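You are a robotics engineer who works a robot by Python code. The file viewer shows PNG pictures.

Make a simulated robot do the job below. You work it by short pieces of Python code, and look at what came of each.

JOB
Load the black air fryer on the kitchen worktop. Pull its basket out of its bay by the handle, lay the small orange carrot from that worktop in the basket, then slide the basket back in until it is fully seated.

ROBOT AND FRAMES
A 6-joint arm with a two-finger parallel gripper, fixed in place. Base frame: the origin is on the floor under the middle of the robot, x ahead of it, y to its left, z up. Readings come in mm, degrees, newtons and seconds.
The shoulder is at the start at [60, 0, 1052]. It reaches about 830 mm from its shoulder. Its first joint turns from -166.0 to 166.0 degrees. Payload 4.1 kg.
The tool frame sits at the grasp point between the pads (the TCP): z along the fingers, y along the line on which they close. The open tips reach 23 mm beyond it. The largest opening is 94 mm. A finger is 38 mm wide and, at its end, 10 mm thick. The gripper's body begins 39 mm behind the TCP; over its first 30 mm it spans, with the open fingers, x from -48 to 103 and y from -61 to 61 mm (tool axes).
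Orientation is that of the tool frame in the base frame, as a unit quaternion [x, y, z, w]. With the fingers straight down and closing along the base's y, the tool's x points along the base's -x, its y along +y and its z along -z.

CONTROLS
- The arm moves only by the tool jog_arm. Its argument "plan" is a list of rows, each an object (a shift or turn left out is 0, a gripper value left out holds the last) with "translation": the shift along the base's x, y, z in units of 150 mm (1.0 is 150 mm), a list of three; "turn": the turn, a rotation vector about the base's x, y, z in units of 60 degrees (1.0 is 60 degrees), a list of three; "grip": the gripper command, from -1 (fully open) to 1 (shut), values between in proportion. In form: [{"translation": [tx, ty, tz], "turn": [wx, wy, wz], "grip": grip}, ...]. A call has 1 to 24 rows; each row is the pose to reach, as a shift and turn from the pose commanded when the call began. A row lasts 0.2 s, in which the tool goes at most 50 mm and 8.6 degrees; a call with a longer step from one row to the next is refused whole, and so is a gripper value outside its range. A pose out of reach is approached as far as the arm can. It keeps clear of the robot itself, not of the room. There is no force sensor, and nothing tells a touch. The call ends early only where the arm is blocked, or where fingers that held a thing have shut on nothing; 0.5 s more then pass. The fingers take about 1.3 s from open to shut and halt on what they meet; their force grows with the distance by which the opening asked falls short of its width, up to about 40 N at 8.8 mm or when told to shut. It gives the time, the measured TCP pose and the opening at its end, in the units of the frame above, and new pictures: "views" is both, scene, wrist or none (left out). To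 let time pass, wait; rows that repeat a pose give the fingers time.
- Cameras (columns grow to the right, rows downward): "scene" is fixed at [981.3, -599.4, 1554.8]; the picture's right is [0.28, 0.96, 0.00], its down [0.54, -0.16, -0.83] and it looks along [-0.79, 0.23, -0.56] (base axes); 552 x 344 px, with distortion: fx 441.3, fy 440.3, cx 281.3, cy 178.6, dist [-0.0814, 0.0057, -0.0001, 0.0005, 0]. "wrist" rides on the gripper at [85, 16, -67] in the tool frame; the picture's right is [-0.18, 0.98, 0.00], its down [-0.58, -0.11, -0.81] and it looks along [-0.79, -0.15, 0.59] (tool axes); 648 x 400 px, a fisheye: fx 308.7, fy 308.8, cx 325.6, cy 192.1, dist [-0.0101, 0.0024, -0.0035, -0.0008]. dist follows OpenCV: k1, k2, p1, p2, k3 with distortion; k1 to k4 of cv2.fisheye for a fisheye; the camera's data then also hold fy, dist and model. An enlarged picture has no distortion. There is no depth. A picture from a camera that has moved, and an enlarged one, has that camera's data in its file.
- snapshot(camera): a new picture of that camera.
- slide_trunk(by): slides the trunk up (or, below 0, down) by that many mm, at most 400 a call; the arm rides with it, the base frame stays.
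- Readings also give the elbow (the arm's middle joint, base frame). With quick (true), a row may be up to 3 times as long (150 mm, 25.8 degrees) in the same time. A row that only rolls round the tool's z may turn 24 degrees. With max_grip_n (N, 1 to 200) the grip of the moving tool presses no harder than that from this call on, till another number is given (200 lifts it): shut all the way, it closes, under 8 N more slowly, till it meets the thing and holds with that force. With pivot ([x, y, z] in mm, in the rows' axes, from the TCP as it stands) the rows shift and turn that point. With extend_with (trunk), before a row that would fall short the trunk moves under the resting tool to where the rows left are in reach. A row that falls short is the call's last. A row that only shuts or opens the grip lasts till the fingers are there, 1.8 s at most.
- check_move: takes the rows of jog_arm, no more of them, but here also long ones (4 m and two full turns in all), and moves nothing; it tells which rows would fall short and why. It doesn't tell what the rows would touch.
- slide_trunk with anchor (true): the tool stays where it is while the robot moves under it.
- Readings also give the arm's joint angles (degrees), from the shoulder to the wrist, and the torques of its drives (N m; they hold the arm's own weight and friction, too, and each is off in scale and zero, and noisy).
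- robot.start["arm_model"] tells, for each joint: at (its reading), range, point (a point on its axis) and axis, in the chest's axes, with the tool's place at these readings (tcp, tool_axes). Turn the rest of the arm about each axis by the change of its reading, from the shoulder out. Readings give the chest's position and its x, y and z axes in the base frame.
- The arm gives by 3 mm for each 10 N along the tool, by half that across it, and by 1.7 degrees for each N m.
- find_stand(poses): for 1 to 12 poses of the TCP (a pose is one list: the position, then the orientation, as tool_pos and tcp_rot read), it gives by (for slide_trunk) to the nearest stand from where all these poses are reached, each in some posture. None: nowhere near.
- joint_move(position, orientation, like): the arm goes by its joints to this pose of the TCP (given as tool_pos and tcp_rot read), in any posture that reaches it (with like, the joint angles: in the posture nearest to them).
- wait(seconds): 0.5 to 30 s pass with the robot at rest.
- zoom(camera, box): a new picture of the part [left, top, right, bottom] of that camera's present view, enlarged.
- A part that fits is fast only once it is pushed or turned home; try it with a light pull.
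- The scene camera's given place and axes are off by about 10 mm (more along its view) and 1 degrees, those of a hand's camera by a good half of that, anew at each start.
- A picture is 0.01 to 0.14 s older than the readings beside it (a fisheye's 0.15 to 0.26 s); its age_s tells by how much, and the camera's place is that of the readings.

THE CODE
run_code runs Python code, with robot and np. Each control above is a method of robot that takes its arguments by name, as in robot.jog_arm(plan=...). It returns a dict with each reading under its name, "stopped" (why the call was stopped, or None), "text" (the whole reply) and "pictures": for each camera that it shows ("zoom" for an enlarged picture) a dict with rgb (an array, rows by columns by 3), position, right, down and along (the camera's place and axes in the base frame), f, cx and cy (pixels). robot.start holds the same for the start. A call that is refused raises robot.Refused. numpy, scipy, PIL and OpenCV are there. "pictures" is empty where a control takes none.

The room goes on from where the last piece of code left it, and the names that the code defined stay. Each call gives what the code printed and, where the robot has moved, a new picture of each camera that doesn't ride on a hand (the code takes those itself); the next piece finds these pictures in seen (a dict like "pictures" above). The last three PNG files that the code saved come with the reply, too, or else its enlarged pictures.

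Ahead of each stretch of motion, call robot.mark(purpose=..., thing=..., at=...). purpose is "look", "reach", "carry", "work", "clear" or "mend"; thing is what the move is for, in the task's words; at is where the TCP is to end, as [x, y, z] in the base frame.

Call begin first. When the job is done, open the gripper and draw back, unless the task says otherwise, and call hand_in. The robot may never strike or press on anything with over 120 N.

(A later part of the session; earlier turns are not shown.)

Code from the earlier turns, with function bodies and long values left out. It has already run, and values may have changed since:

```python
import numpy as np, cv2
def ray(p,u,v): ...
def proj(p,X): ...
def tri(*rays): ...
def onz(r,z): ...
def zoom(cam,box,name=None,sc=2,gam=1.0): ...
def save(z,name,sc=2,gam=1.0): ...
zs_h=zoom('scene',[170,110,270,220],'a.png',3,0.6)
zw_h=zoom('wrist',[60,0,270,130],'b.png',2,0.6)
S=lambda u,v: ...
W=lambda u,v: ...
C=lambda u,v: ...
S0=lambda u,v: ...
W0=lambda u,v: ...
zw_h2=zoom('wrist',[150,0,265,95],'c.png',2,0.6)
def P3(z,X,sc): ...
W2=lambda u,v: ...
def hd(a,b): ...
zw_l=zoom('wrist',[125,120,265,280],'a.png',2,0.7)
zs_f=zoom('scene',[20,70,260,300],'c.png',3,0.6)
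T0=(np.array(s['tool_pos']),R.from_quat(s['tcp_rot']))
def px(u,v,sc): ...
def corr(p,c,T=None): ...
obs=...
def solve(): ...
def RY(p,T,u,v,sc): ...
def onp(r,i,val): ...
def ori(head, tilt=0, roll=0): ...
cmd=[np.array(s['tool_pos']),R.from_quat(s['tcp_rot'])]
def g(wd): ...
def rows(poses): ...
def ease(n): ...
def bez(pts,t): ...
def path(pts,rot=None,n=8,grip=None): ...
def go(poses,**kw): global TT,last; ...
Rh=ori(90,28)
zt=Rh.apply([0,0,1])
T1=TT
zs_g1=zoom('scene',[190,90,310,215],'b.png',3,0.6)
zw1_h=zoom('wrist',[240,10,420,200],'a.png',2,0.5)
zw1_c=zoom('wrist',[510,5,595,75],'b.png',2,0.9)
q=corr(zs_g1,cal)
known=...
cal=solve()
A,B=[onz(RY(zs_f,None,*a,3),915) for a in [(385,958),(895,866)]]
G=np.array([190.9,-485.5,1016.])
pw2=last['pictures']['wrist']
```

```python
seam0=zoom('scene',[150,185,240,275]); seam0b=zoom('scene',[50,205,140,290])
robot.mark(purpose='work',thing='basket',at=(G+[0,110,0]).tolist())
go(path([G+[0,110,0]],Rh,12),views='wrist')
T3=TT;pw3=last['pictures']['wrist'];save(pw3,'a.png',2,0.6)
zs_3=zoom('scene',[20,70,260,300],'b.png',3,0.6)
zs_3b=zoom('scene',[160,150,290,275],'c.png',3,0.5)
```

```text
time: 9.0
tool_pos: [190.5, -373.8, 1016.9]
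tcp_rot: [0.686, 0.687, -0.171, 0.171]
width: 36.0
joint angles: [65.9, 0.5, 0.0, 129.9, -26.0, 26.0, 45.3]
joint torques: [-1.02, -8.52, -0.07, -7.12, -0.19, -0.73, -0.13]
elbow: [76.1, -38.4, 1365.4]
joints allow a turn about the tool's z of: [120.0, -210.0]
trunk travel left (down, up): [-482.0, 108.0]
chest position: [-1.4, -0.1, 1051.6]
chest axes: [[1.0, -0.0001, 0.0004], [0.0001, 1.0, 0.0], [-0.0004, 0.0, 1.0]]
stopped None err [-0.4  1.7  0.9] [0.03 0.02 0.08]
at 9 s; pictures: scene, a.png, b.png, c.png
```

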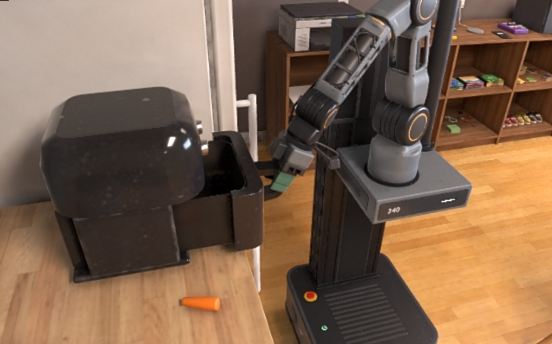

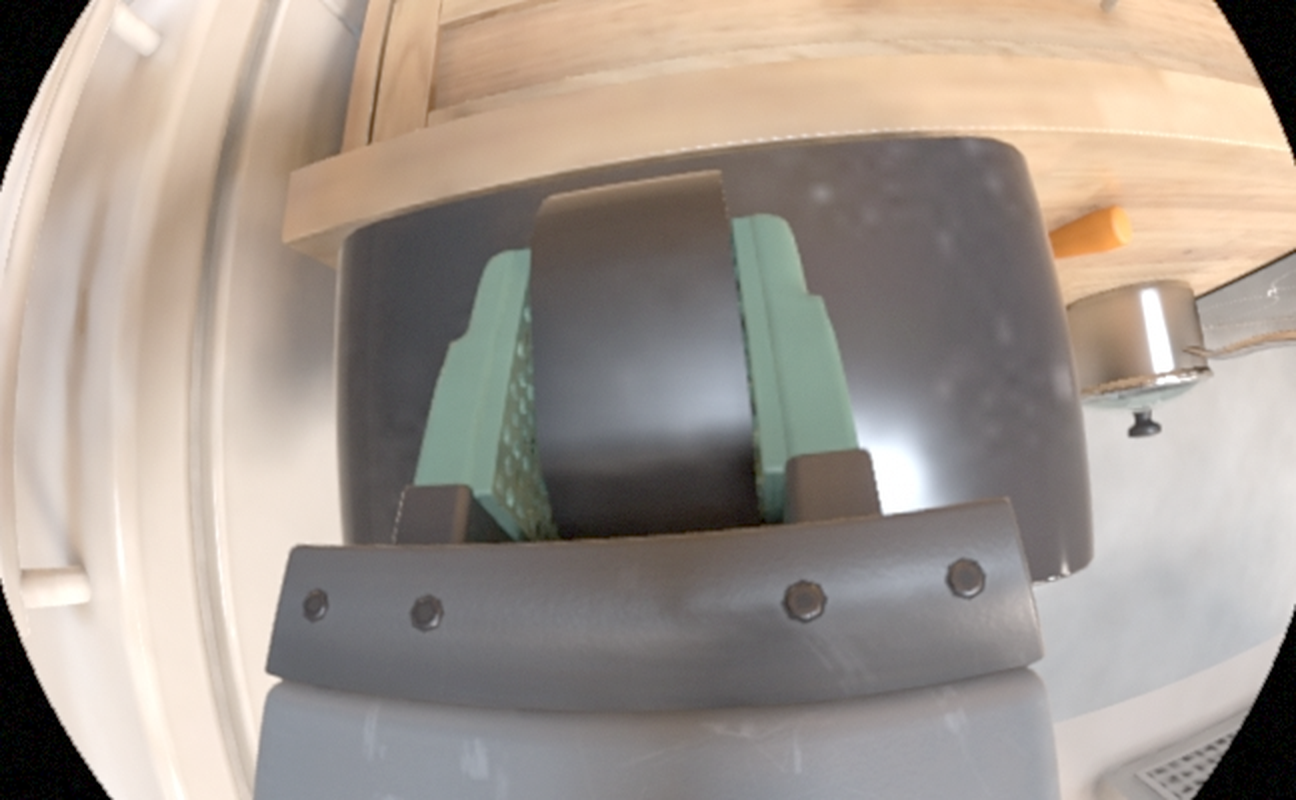

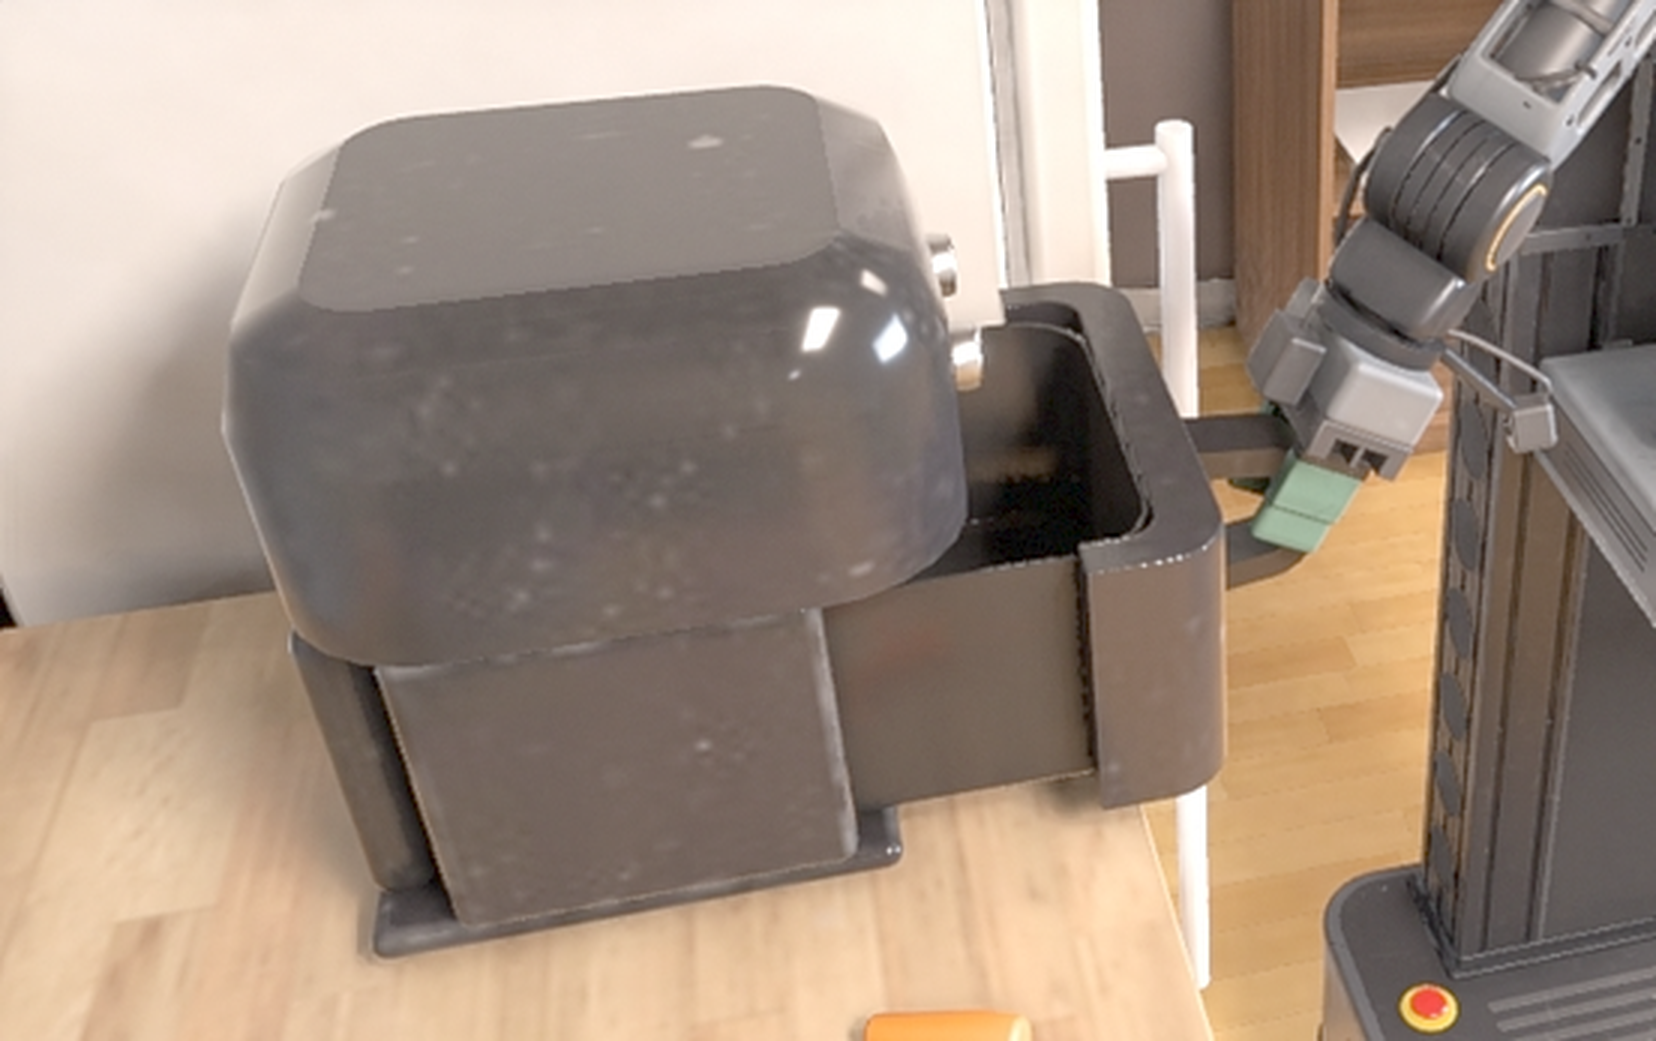

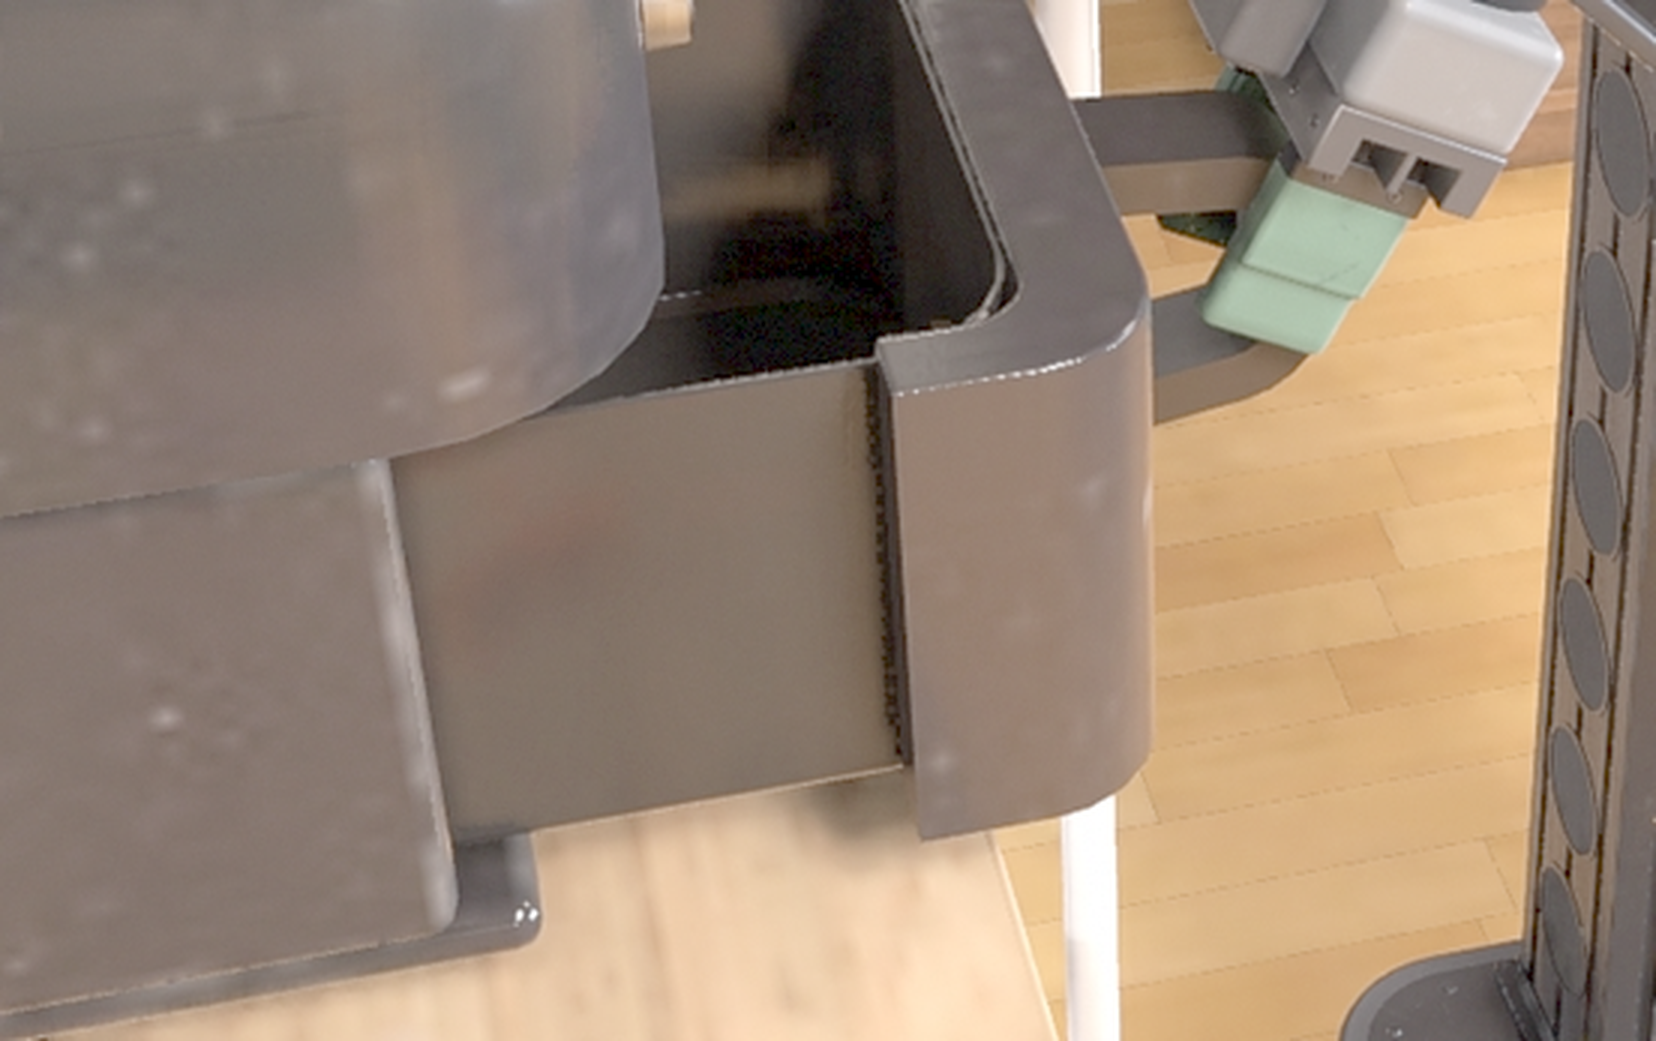

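```python
zs_3c=zoom('scene',[185,120,275,205],'a.png',3,0.5)
zs_3d=zoom('scene',[50,205,140,290],'b.png',2,0.4); save(seam0b,'c.png',2,0.4)
for z in (1072,1077):
  print(z,'panel top',[onz(RY(zs_3b,None,*a,3),z) for a in [(893,395),(876,340),(1018,280),(920,10),(1140,270),(1035,10)]],[onz(RY(zs_3,None,*a,3),z) for a in [(1003,290),(1005,305)]])
for z in (1062,1067):
  print(z,'tub rim',[onz(RY(zs_3b,None,*a,3),z) for a in [(560,408),(870,360),(998,270),(905,10)]],[onz(RY(zs_3,None,*a,3),z) for a in [(985,327)]])
print('tub bottom',[onp(RY(zs_3b,None,*a,3),0,290) for a in [(540,830),(900,768)]], onp(RY(zs_3b,None,680,296,3),0,95))
print('top edge z', onp(RY(zw1_h,T1,1000,1276,2),1,-544.5))
```

```text
1072 panel top [array([ 317.9, -500.8, 1072. ]), array([ 295.6, -500.7, 1072. ]), array([ 279.7, -463.4, 1072. ]), array([ 148.1, -462. , 1072. ]), array([ 282.9, -434.1, 1072. ]), array([ 155.7, -432.1, 1072. ])] [array([  49.4, -498. , 1072. ]), array([  66.7, -499.5, 1072. ])]
1077 panel top [array([ 324.7, -501.8, 1077. ]), array([ 302.6, -501.7, 1077. ]), array([ 286.8, -464.8, 1077. ]), array([ 156.6, -463.4, 1077. ]), array([ 290. , -435.8, 1077. ]), array([ 164.1, -433.8, 1077. ])] [array([  58.9, -499.1, 1077. ]), array([  76. , -500.5, 1077. ])]
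1062 tub rim [array([ 290.1, -574.2, 1062. ]), array([ 289.3, -501.5, 1062. ]), array([ 260. , -464.5, 1062. ]), array([ 130.2, -463.2, 1062. ])] [array([  70.1, -511.5, 1062. ])]
1067 tub rim [array([ 297. , -574.5, 1067. ]), array([ 296.2, -502.5, 1067. ]), array([ 267.2, -465.8, 1067. ]), array([ 138.6, -464.6, 1067. ])] [array([  79.2, -512.4, 1067. ])]
tub bottom [array([ 290. , -591.6,  933.7]), array([ 290. , -500.4,  933.3])] [  95.  -528.5  954.2]
top edge z [ 219.4 -544.5 1075.7]
at 9 s; pictures: a.png, b.png, c.png
```

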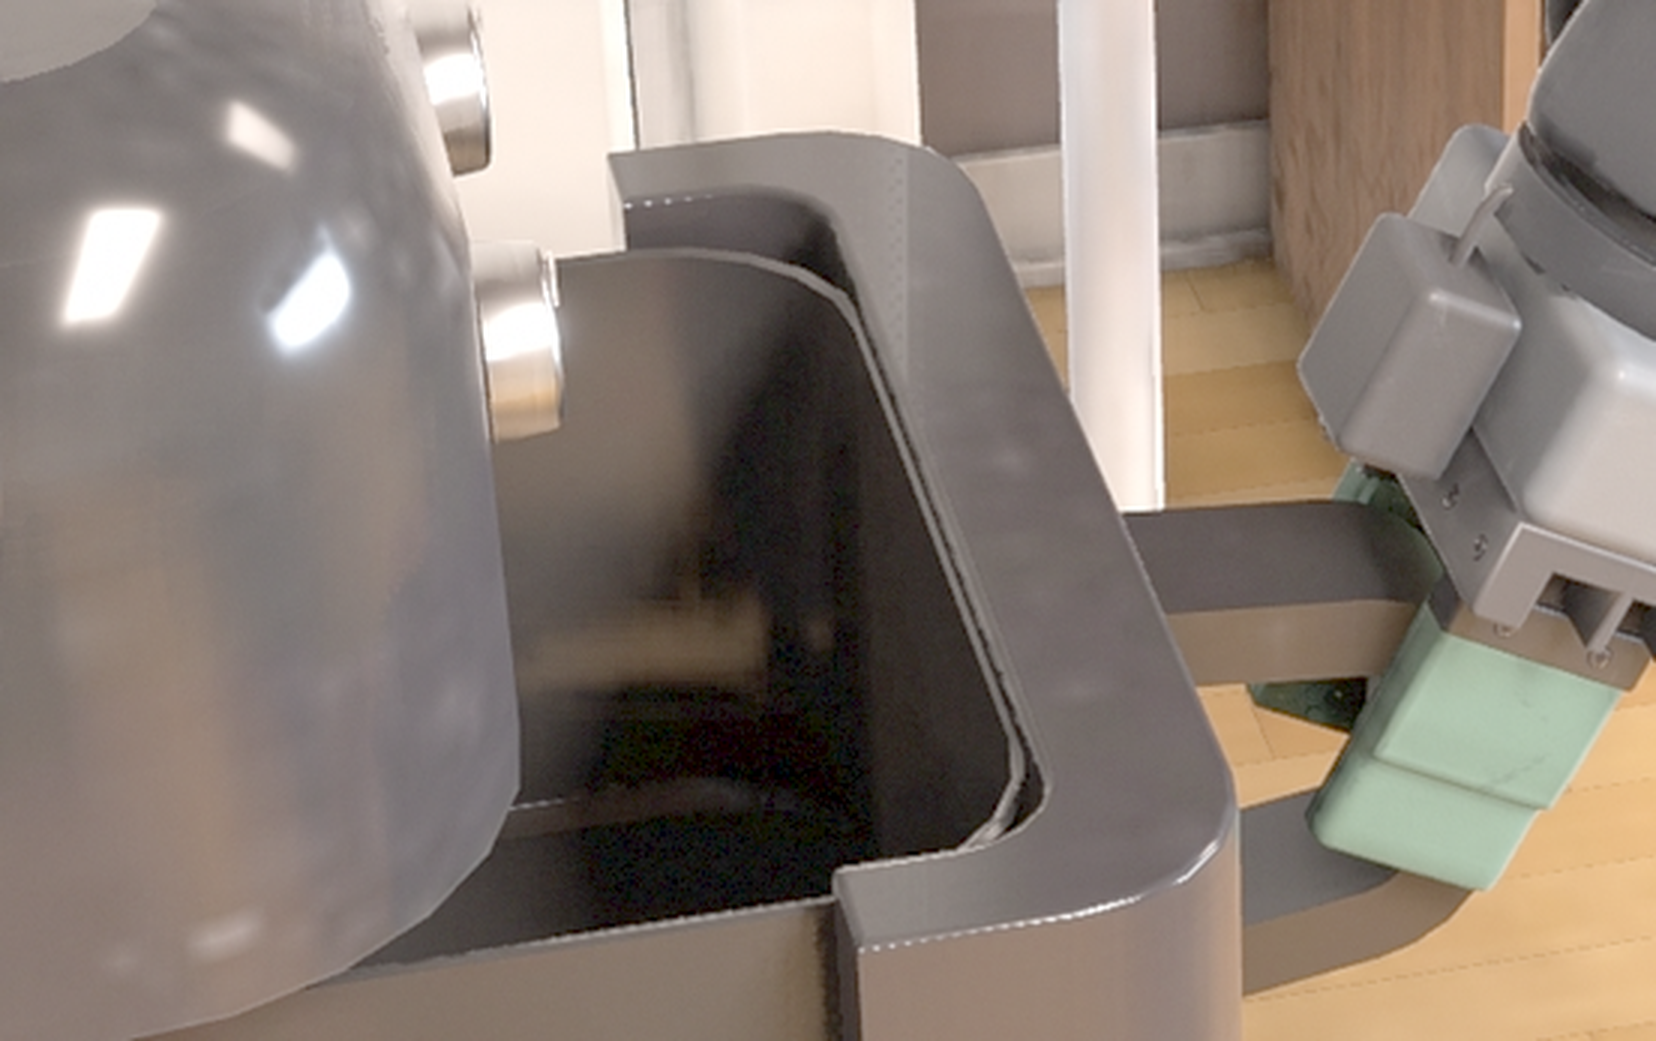

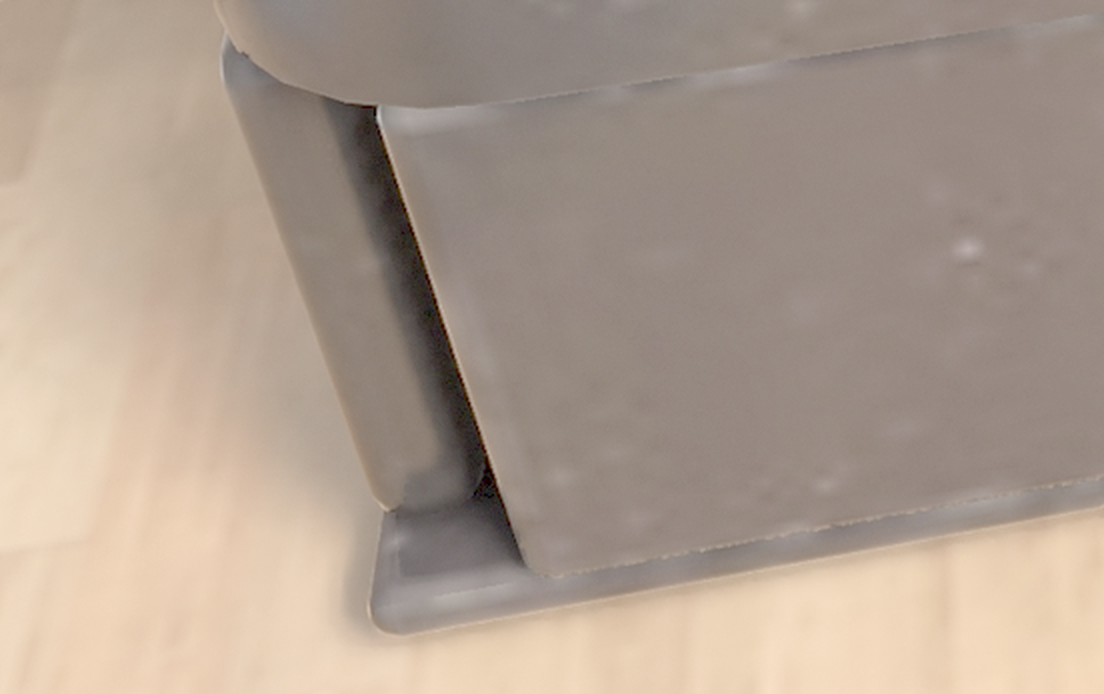

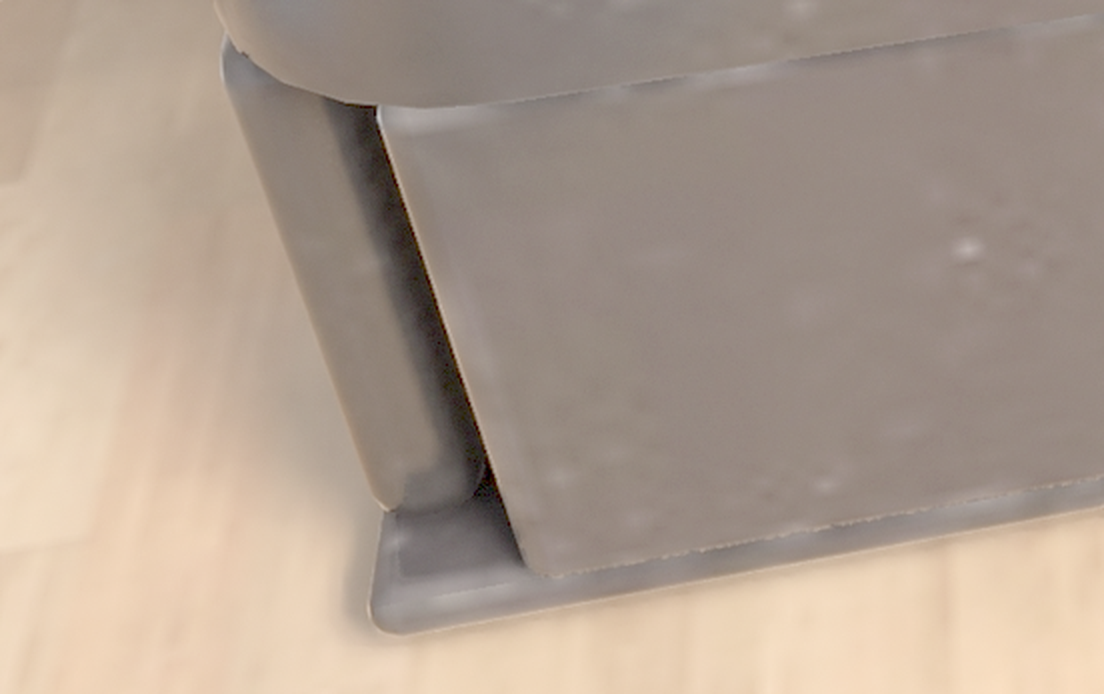

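```python
robot.mark(purpose='work',thing='basket',at=(G+[0,165,0]).tolist())
go(path([G+[0,165,0]],Rh,9),views='wrist',max_grip_n=14)
T4=TT;pw4=last['pictures']['wrist'];save(pw4,'a.png',2,0.6)
zs_4=zoom('scene',[20,70,260,300],'b.png',3,0.6)
zs_4b=zoom('scene',[165,115,320,275],'c.png',3,0.5)
```

```text
time: 11.2
tool_pos: [189.5, -320.3, 1016.3]
tcp_rot: [0.685, 0.686, -0.172, 0.172]
width: 36.0
joint angles: [61.1, -8.1, 0.0, 139.1, -30.1, 27.1, 53.2]
joint torques: [-1.43, -6.31, -0.09, -5.98, 0.13, -0.73, -0.01]
elbow: [58.2, 6.5, 1368.4]
joints allow a turn about the tool's z of: [120.0, -220.0]
trunk travel left (down, up): [-482.0, 108.0]
chest position: [-1.5, -0.1, 1051.6]
chest axes: [[1.0, -0.0001, 0.0005], [0.0001, 1.0, 0.0], [-0.0005, 0.0, 1.0]]
stopped None err [-1.4  0.2  0.3] [-0.17  0.02  0.08]
at 11 s; pictures: scene, a.png, b.png, c.png
```

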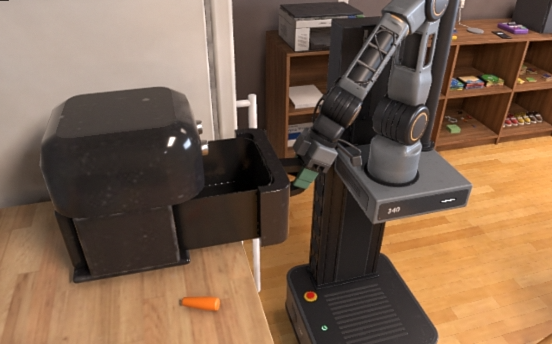

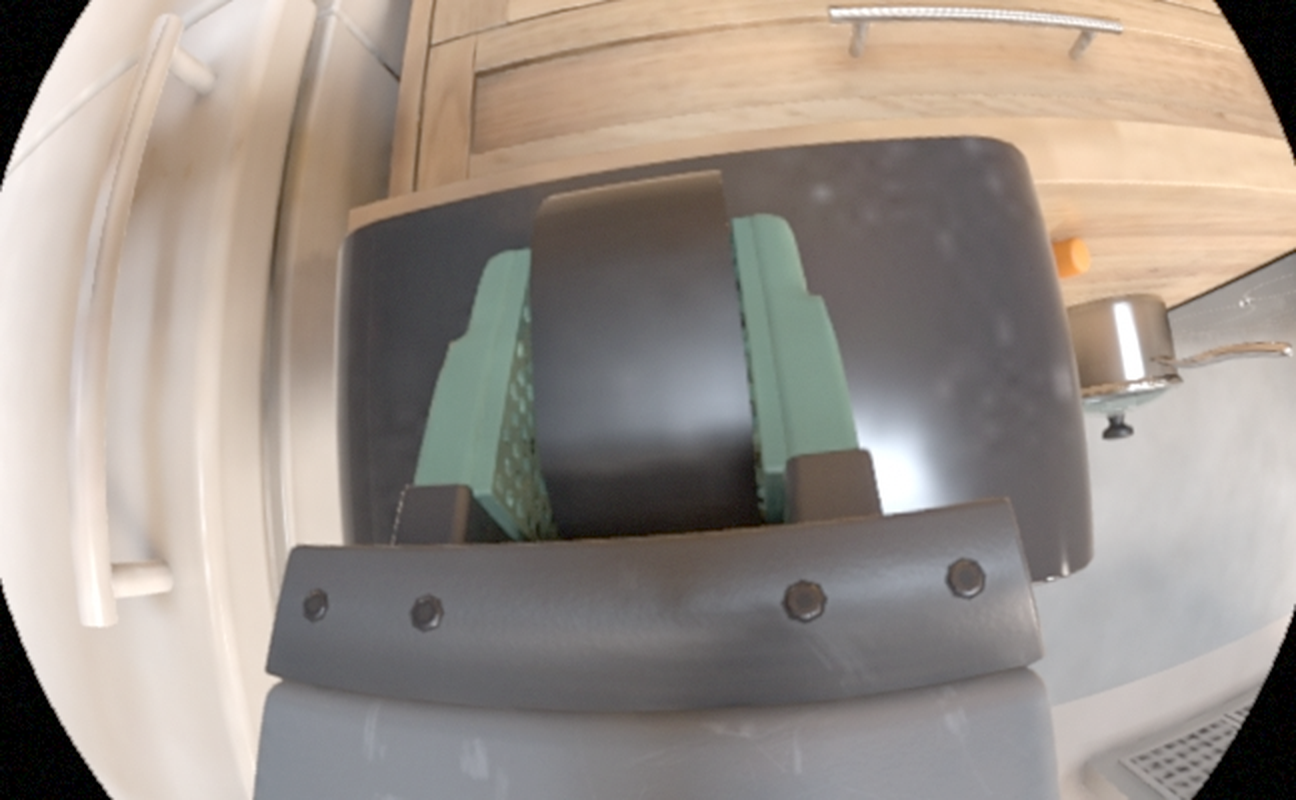

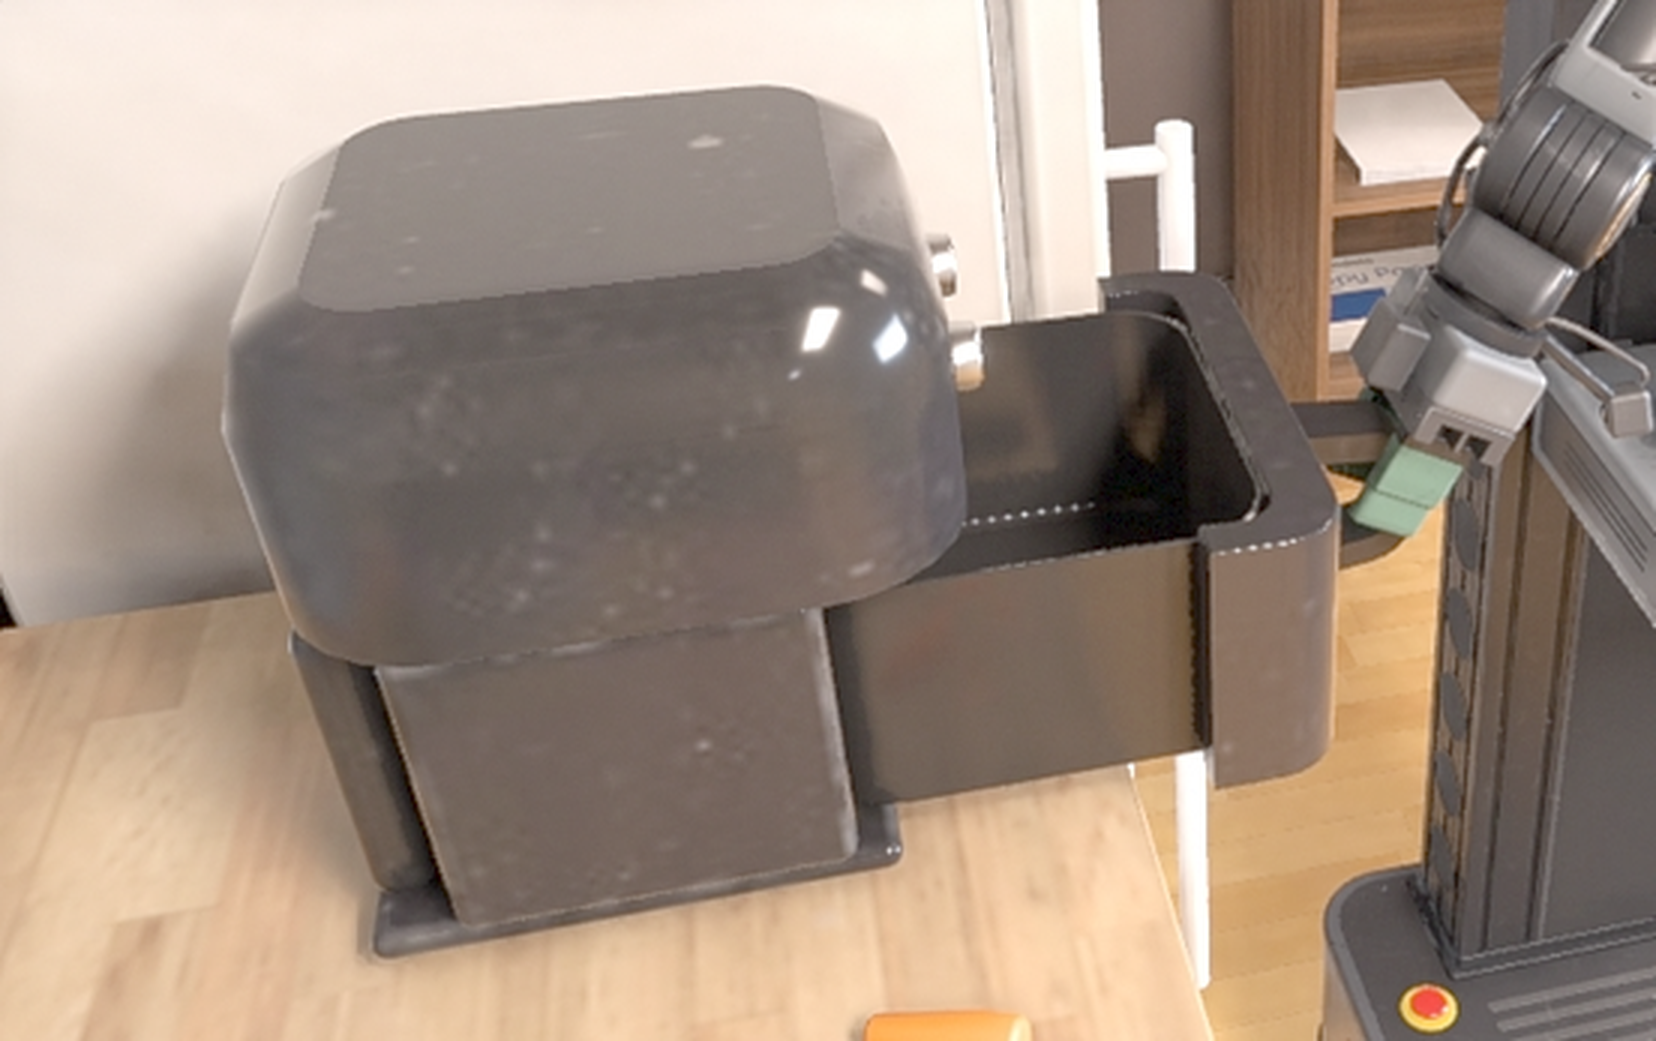

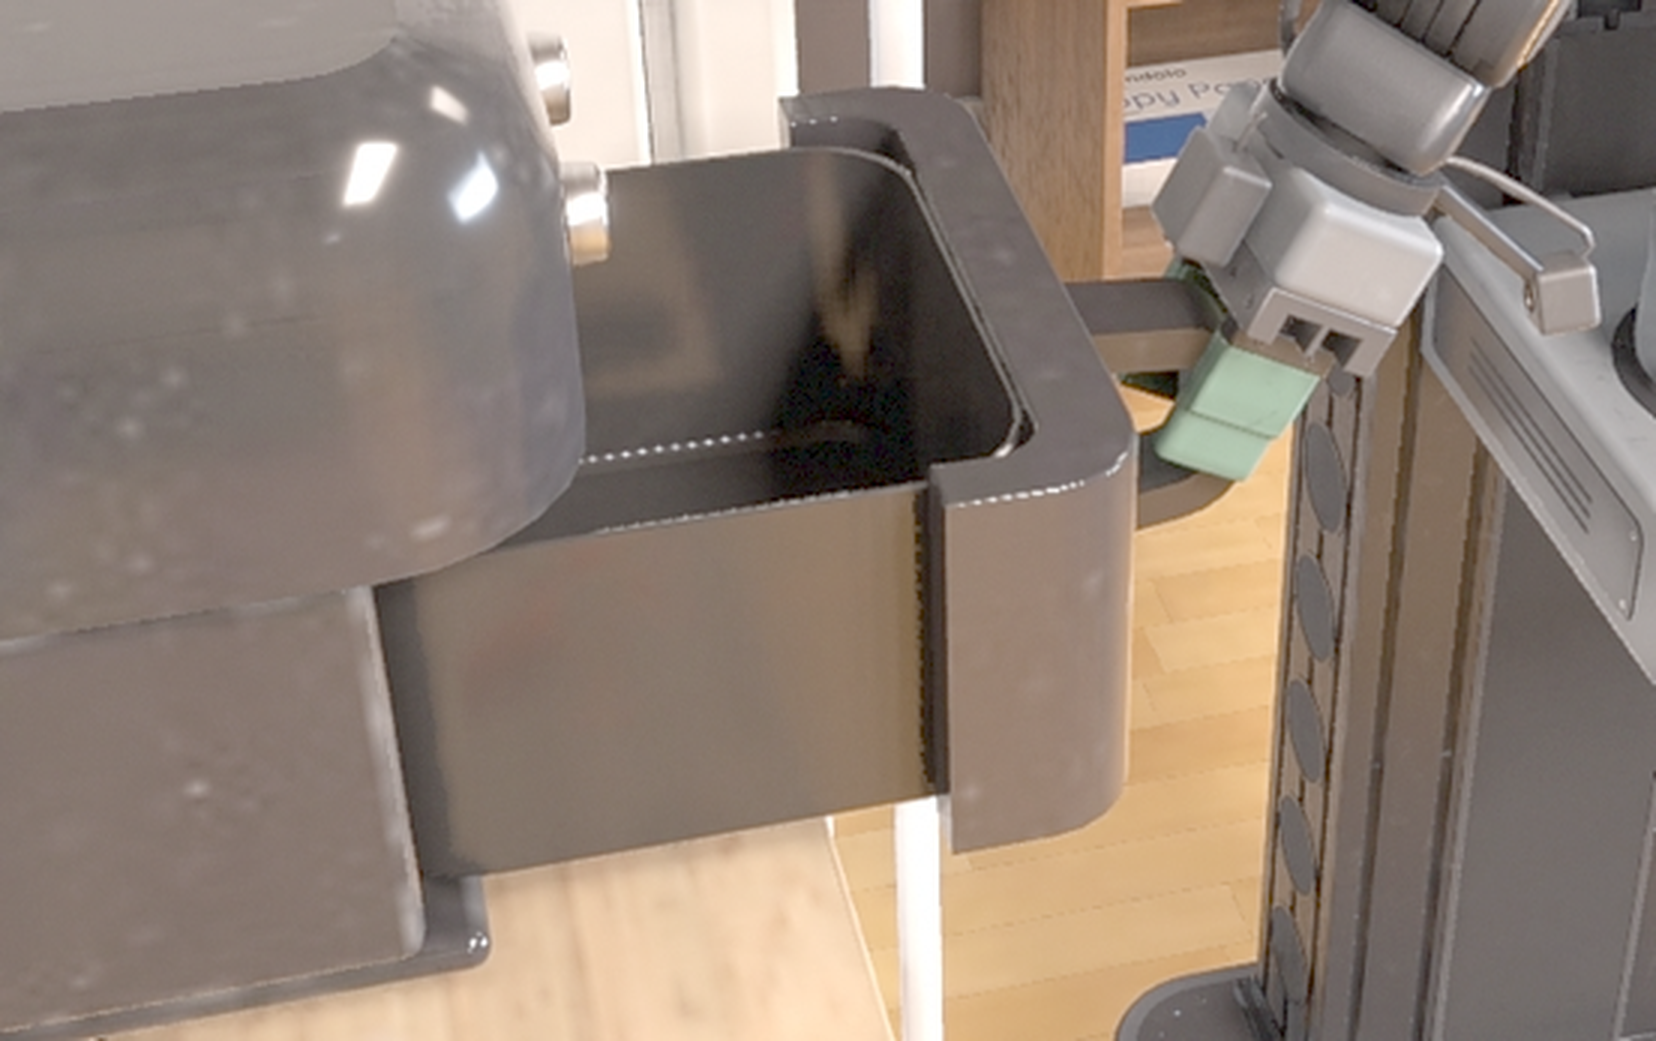

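```python
robot.mark(purpose='clear',thing='basket handle',at=(cmd[0]-zt*70).tolist())
go([(cmd[0].copy(),Rh,g(58))],views='wrist',max_grip_n=200)
T5=TT;pw5=last['pictures']['wrist'];save(pw5,'a.png',2,0.6)
zs_5b=zoom('scene',[165,115,320,275],'c.png',3,0.5)
up=cmd[0]-zt*70
for h,t,r in [(65,22,0),(65,28,0),(65,22,6),(65,22,-6),(70,24,5),(70,24,-5),(68,26,4),(68,26,-4)]:
    Rc=ori(h,t,r);Cc=np.array([431,-577,942.]);w_=Cc-177*Rc.apply([0,0,1])
    print(h,t,r,np.linalg.norm(w_-[60,0,1052]).round(1),robot.check_move(plan=rows([(up,Rh),([400,-400,1080],Rc),(Cc-70*Rc.apply([0,0,1]),Rc),(Cc,Rc)]))['text'])
```

```text
time: 11.9
tool_pos: [191.5, -317.8, 1015.2]
tcp_rot: [0.685, 0.687, -0.171, 0.172]
width: 58.1
joint angles: [60.8, -8.1, 0.0, 139.2, -30.5, 27.0, 53.8]
joint torques: [0.21, -6.59, -0.07, -7.31, -0.13, -0.54, -0.12]
elbow: [58.2, 6.5, 1368.4]
joints allow a turn about the tool's z of: [120.0, -220.0]
trunk travel left (down, up): [-482.0, 108.0]
chest position: [-0.9, -0.1, 1051.6]
chest axes: [[1.0, 0.0004, 0.0], [-0.0004, 1.0, 0.0], [0.0, 0.0, 1.0]]
stopped None err [ 0.6  2.7 -0.8] [-0.07 -0.04  0.18]
65 22 0 655.2 every row is in reach
65 28 0 647.1 every row is in reach
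65 22 6 671.8 would fall short: row 3, 4 (row 3: the arm is stretched; short by 29.0 mm and 0.0 degrees; no clear posture reaches the last pose from here; it does with the tool turned by [-12.0, -25.0, 11.0] degrees about the base axes; with extend_with the robot looks for a place from which the rows are in reach)
65 22 -6 639.0 every row is in reach
70 24 5 660.2 would fall short: row 3, 4 (row 3: the arm is stretched; short by 7.0 mm and 0.0 degrees; no clear posture reaches the last pose from here; it does with the tool turned by [-9.0, -26.0, 12.0] degrees about the base axes; with extend_with the robot looks for a place from which the rows are in reach)
70 24 -5 634.1 every row is in reach
68 26 4 657.0 would fall short: row 4 (row 4: the arm is stretched; short by 12.0 mm and 0.0 degrees; the last pose is in reach with the trunk moved by 50.0 mm; with extend_with the robot looks for a place from which the rows are in reach)
68 26 -4 635.6 every row is in reach
at 12 s; pictures: scene, a.png, c.png
```

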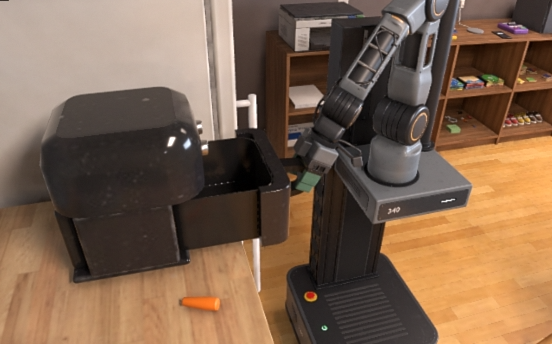

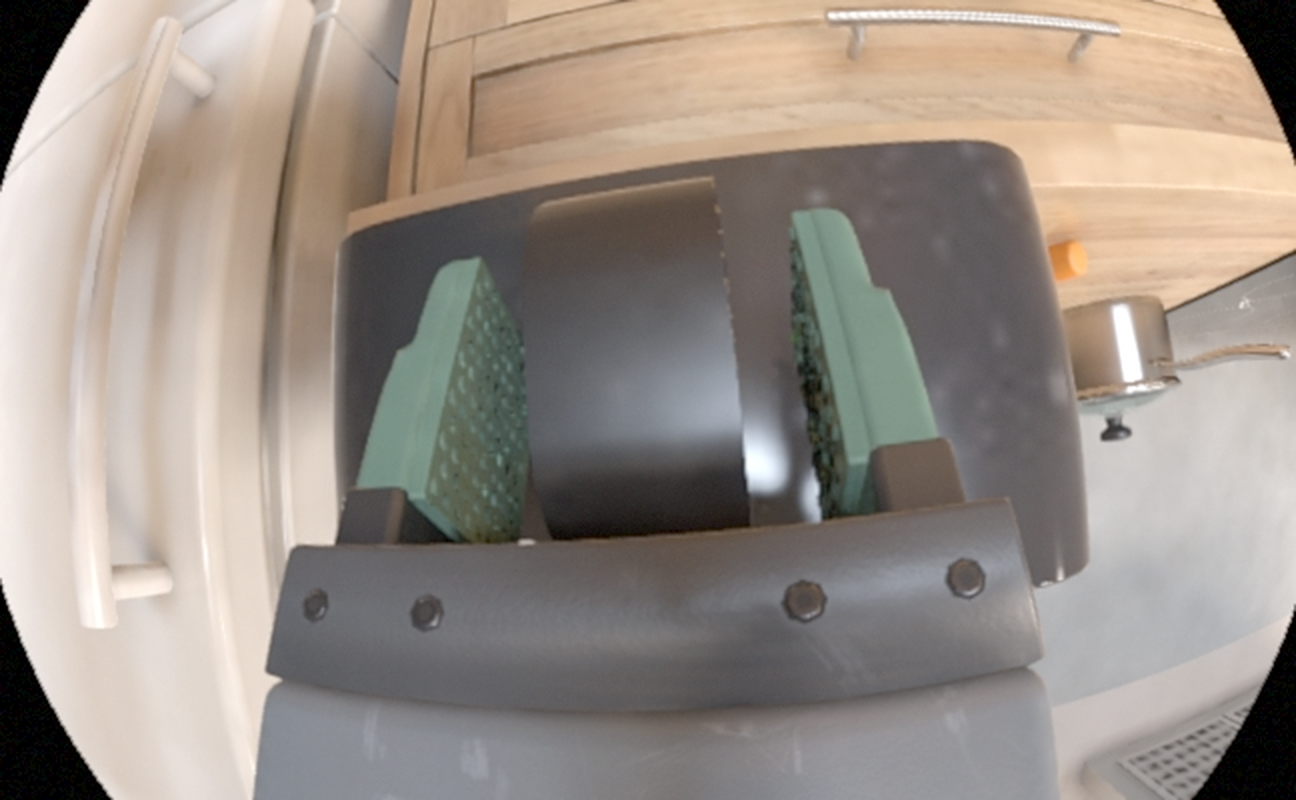

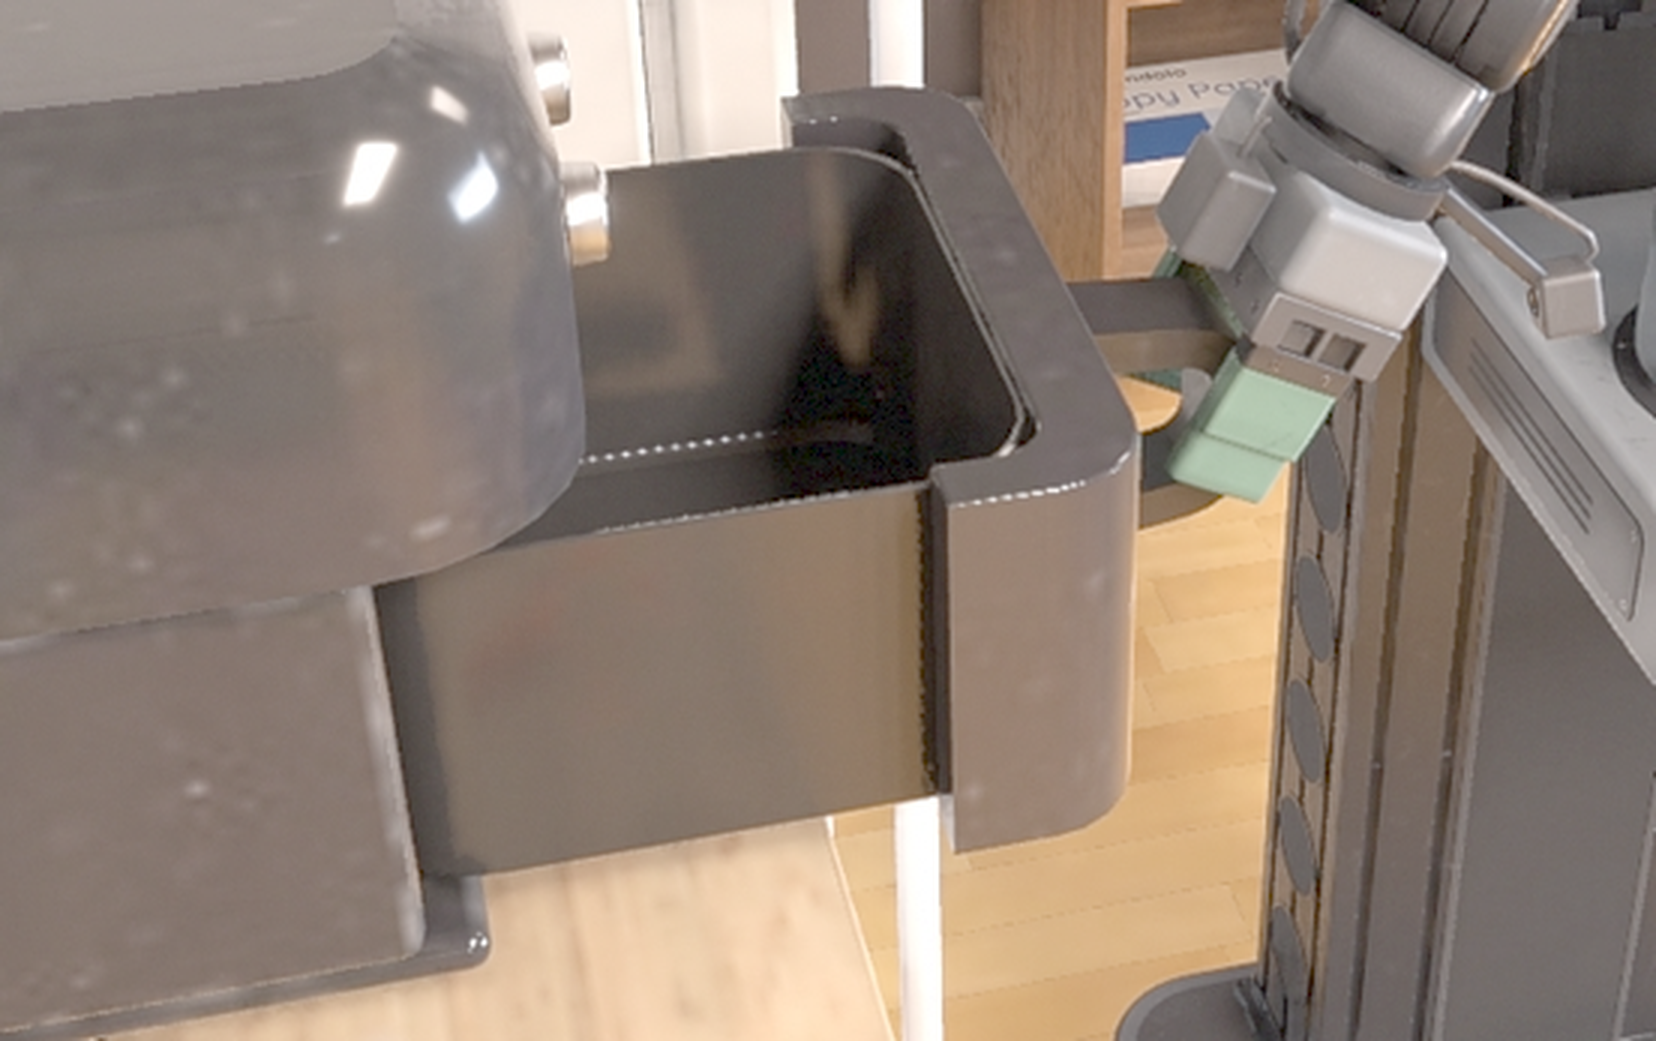

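```python
up=cmd[0]-zt*66
go(path([up],Rh,4))
Rc=ori(66,23,-5);zc=Rc.apply([0,0,1]);Cc=np.array([431,-577,943.])
prec=Cc-zc*65
P=path([[330,-265,1100],[455,-310,1095],prec-zc*75,prec],Rc,15,g(52))
print(np.array([q[0] for q in P]).round(0))
print(robot.check_move(plan=rows(P))['text'])
robot.mark(purpose='reach',thing='carrot',at=Cc.tolist())
go(P,views='wrist')
T6=TT;pw6=last['pictures']['wrist'];save(pw6,'a.png',2,0.8)
zs_6=zoom('scene',[130,150,350,340],'b.png',3,0.6)
```

```text
time: 13.1
tool_pos: [190.9, -288.7, 1073.6]
tcp_rot: [0.685, 0.686, -0.172, 0.172]
width: 58.1
joint angles: [57.4, -19.7, 0.0, 138.0, -23.5, 39.8, 47.8]
joint torques: [-0.29, -5.06, 0.11, -8.13, -0.23, -0.48, 0.01]
elbow: [21.6, 59.2, 1359.8]
joints allow a turn about the tool's z of: [120.0, -220.0]
trunk travel left (down, up): [-482.0, 108.0]
chest position: [-1.0, -0.1, 1051.6]
chest axes: [[1.0, -0.0001, 0.0], [0.0001, 1.0, 0.0], [0.0, 0.0, 1.0]]
stopped None err [ 0.   0.8 -0.7] [-0.17  0.02  0.08]
[[ 207. -287. 1077.]
 [ 240. -284. 1082.]
 [ 278. -286. 1086.]
 [ 313. -294. 1089.]
 [ 344. -307. 1090.]
 [ 371. -327. 1088.]
 [ 393. -352. 1085.]
 [ 411. -381. 1081.]
 [ 424. -412. 1074.]
 [ 432. -446. 1065.]
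 [ 437. -479. 1054.]
 [ 439. -509. 1041.]
 [ 438. -533. 1025.]
 [ 437. -547. 1011.]
 [ 436. -552. 1003.]]
every row is in reach
time: 16.6
tool_pos: [436.3, -549.9, 1002.3]
tcp_rot: [0.816, 0.541, -0.144, 0.144]
width: 52.3
joint angles: [51.0, 56.9, 0.0, 43.8, -19.7, 65.1, 68.1]
joint torques: [-0.12, -21.17, 0.03, -8.13, -0.47, -0.52, -0.04]
elbow: [236.5, -221.4, 1190.2]
joints allow a turn about the tool's z of: [100.0, -240.0]
trunk travel left (down, up): [-482.0, 108.0]
chest position: [-1.0, -0.2, 1051.6]
chest axes: [[1.0, 0.0, -0.0001], [0.0, 1.0, 0.0001], [0.0001, -0.0001, 1.0]]
stopped None err [ 0.2  1.7 -0.3] [0.02 0.06 0.06]
at 17 s; pictures: scene, a.png, b.png
```

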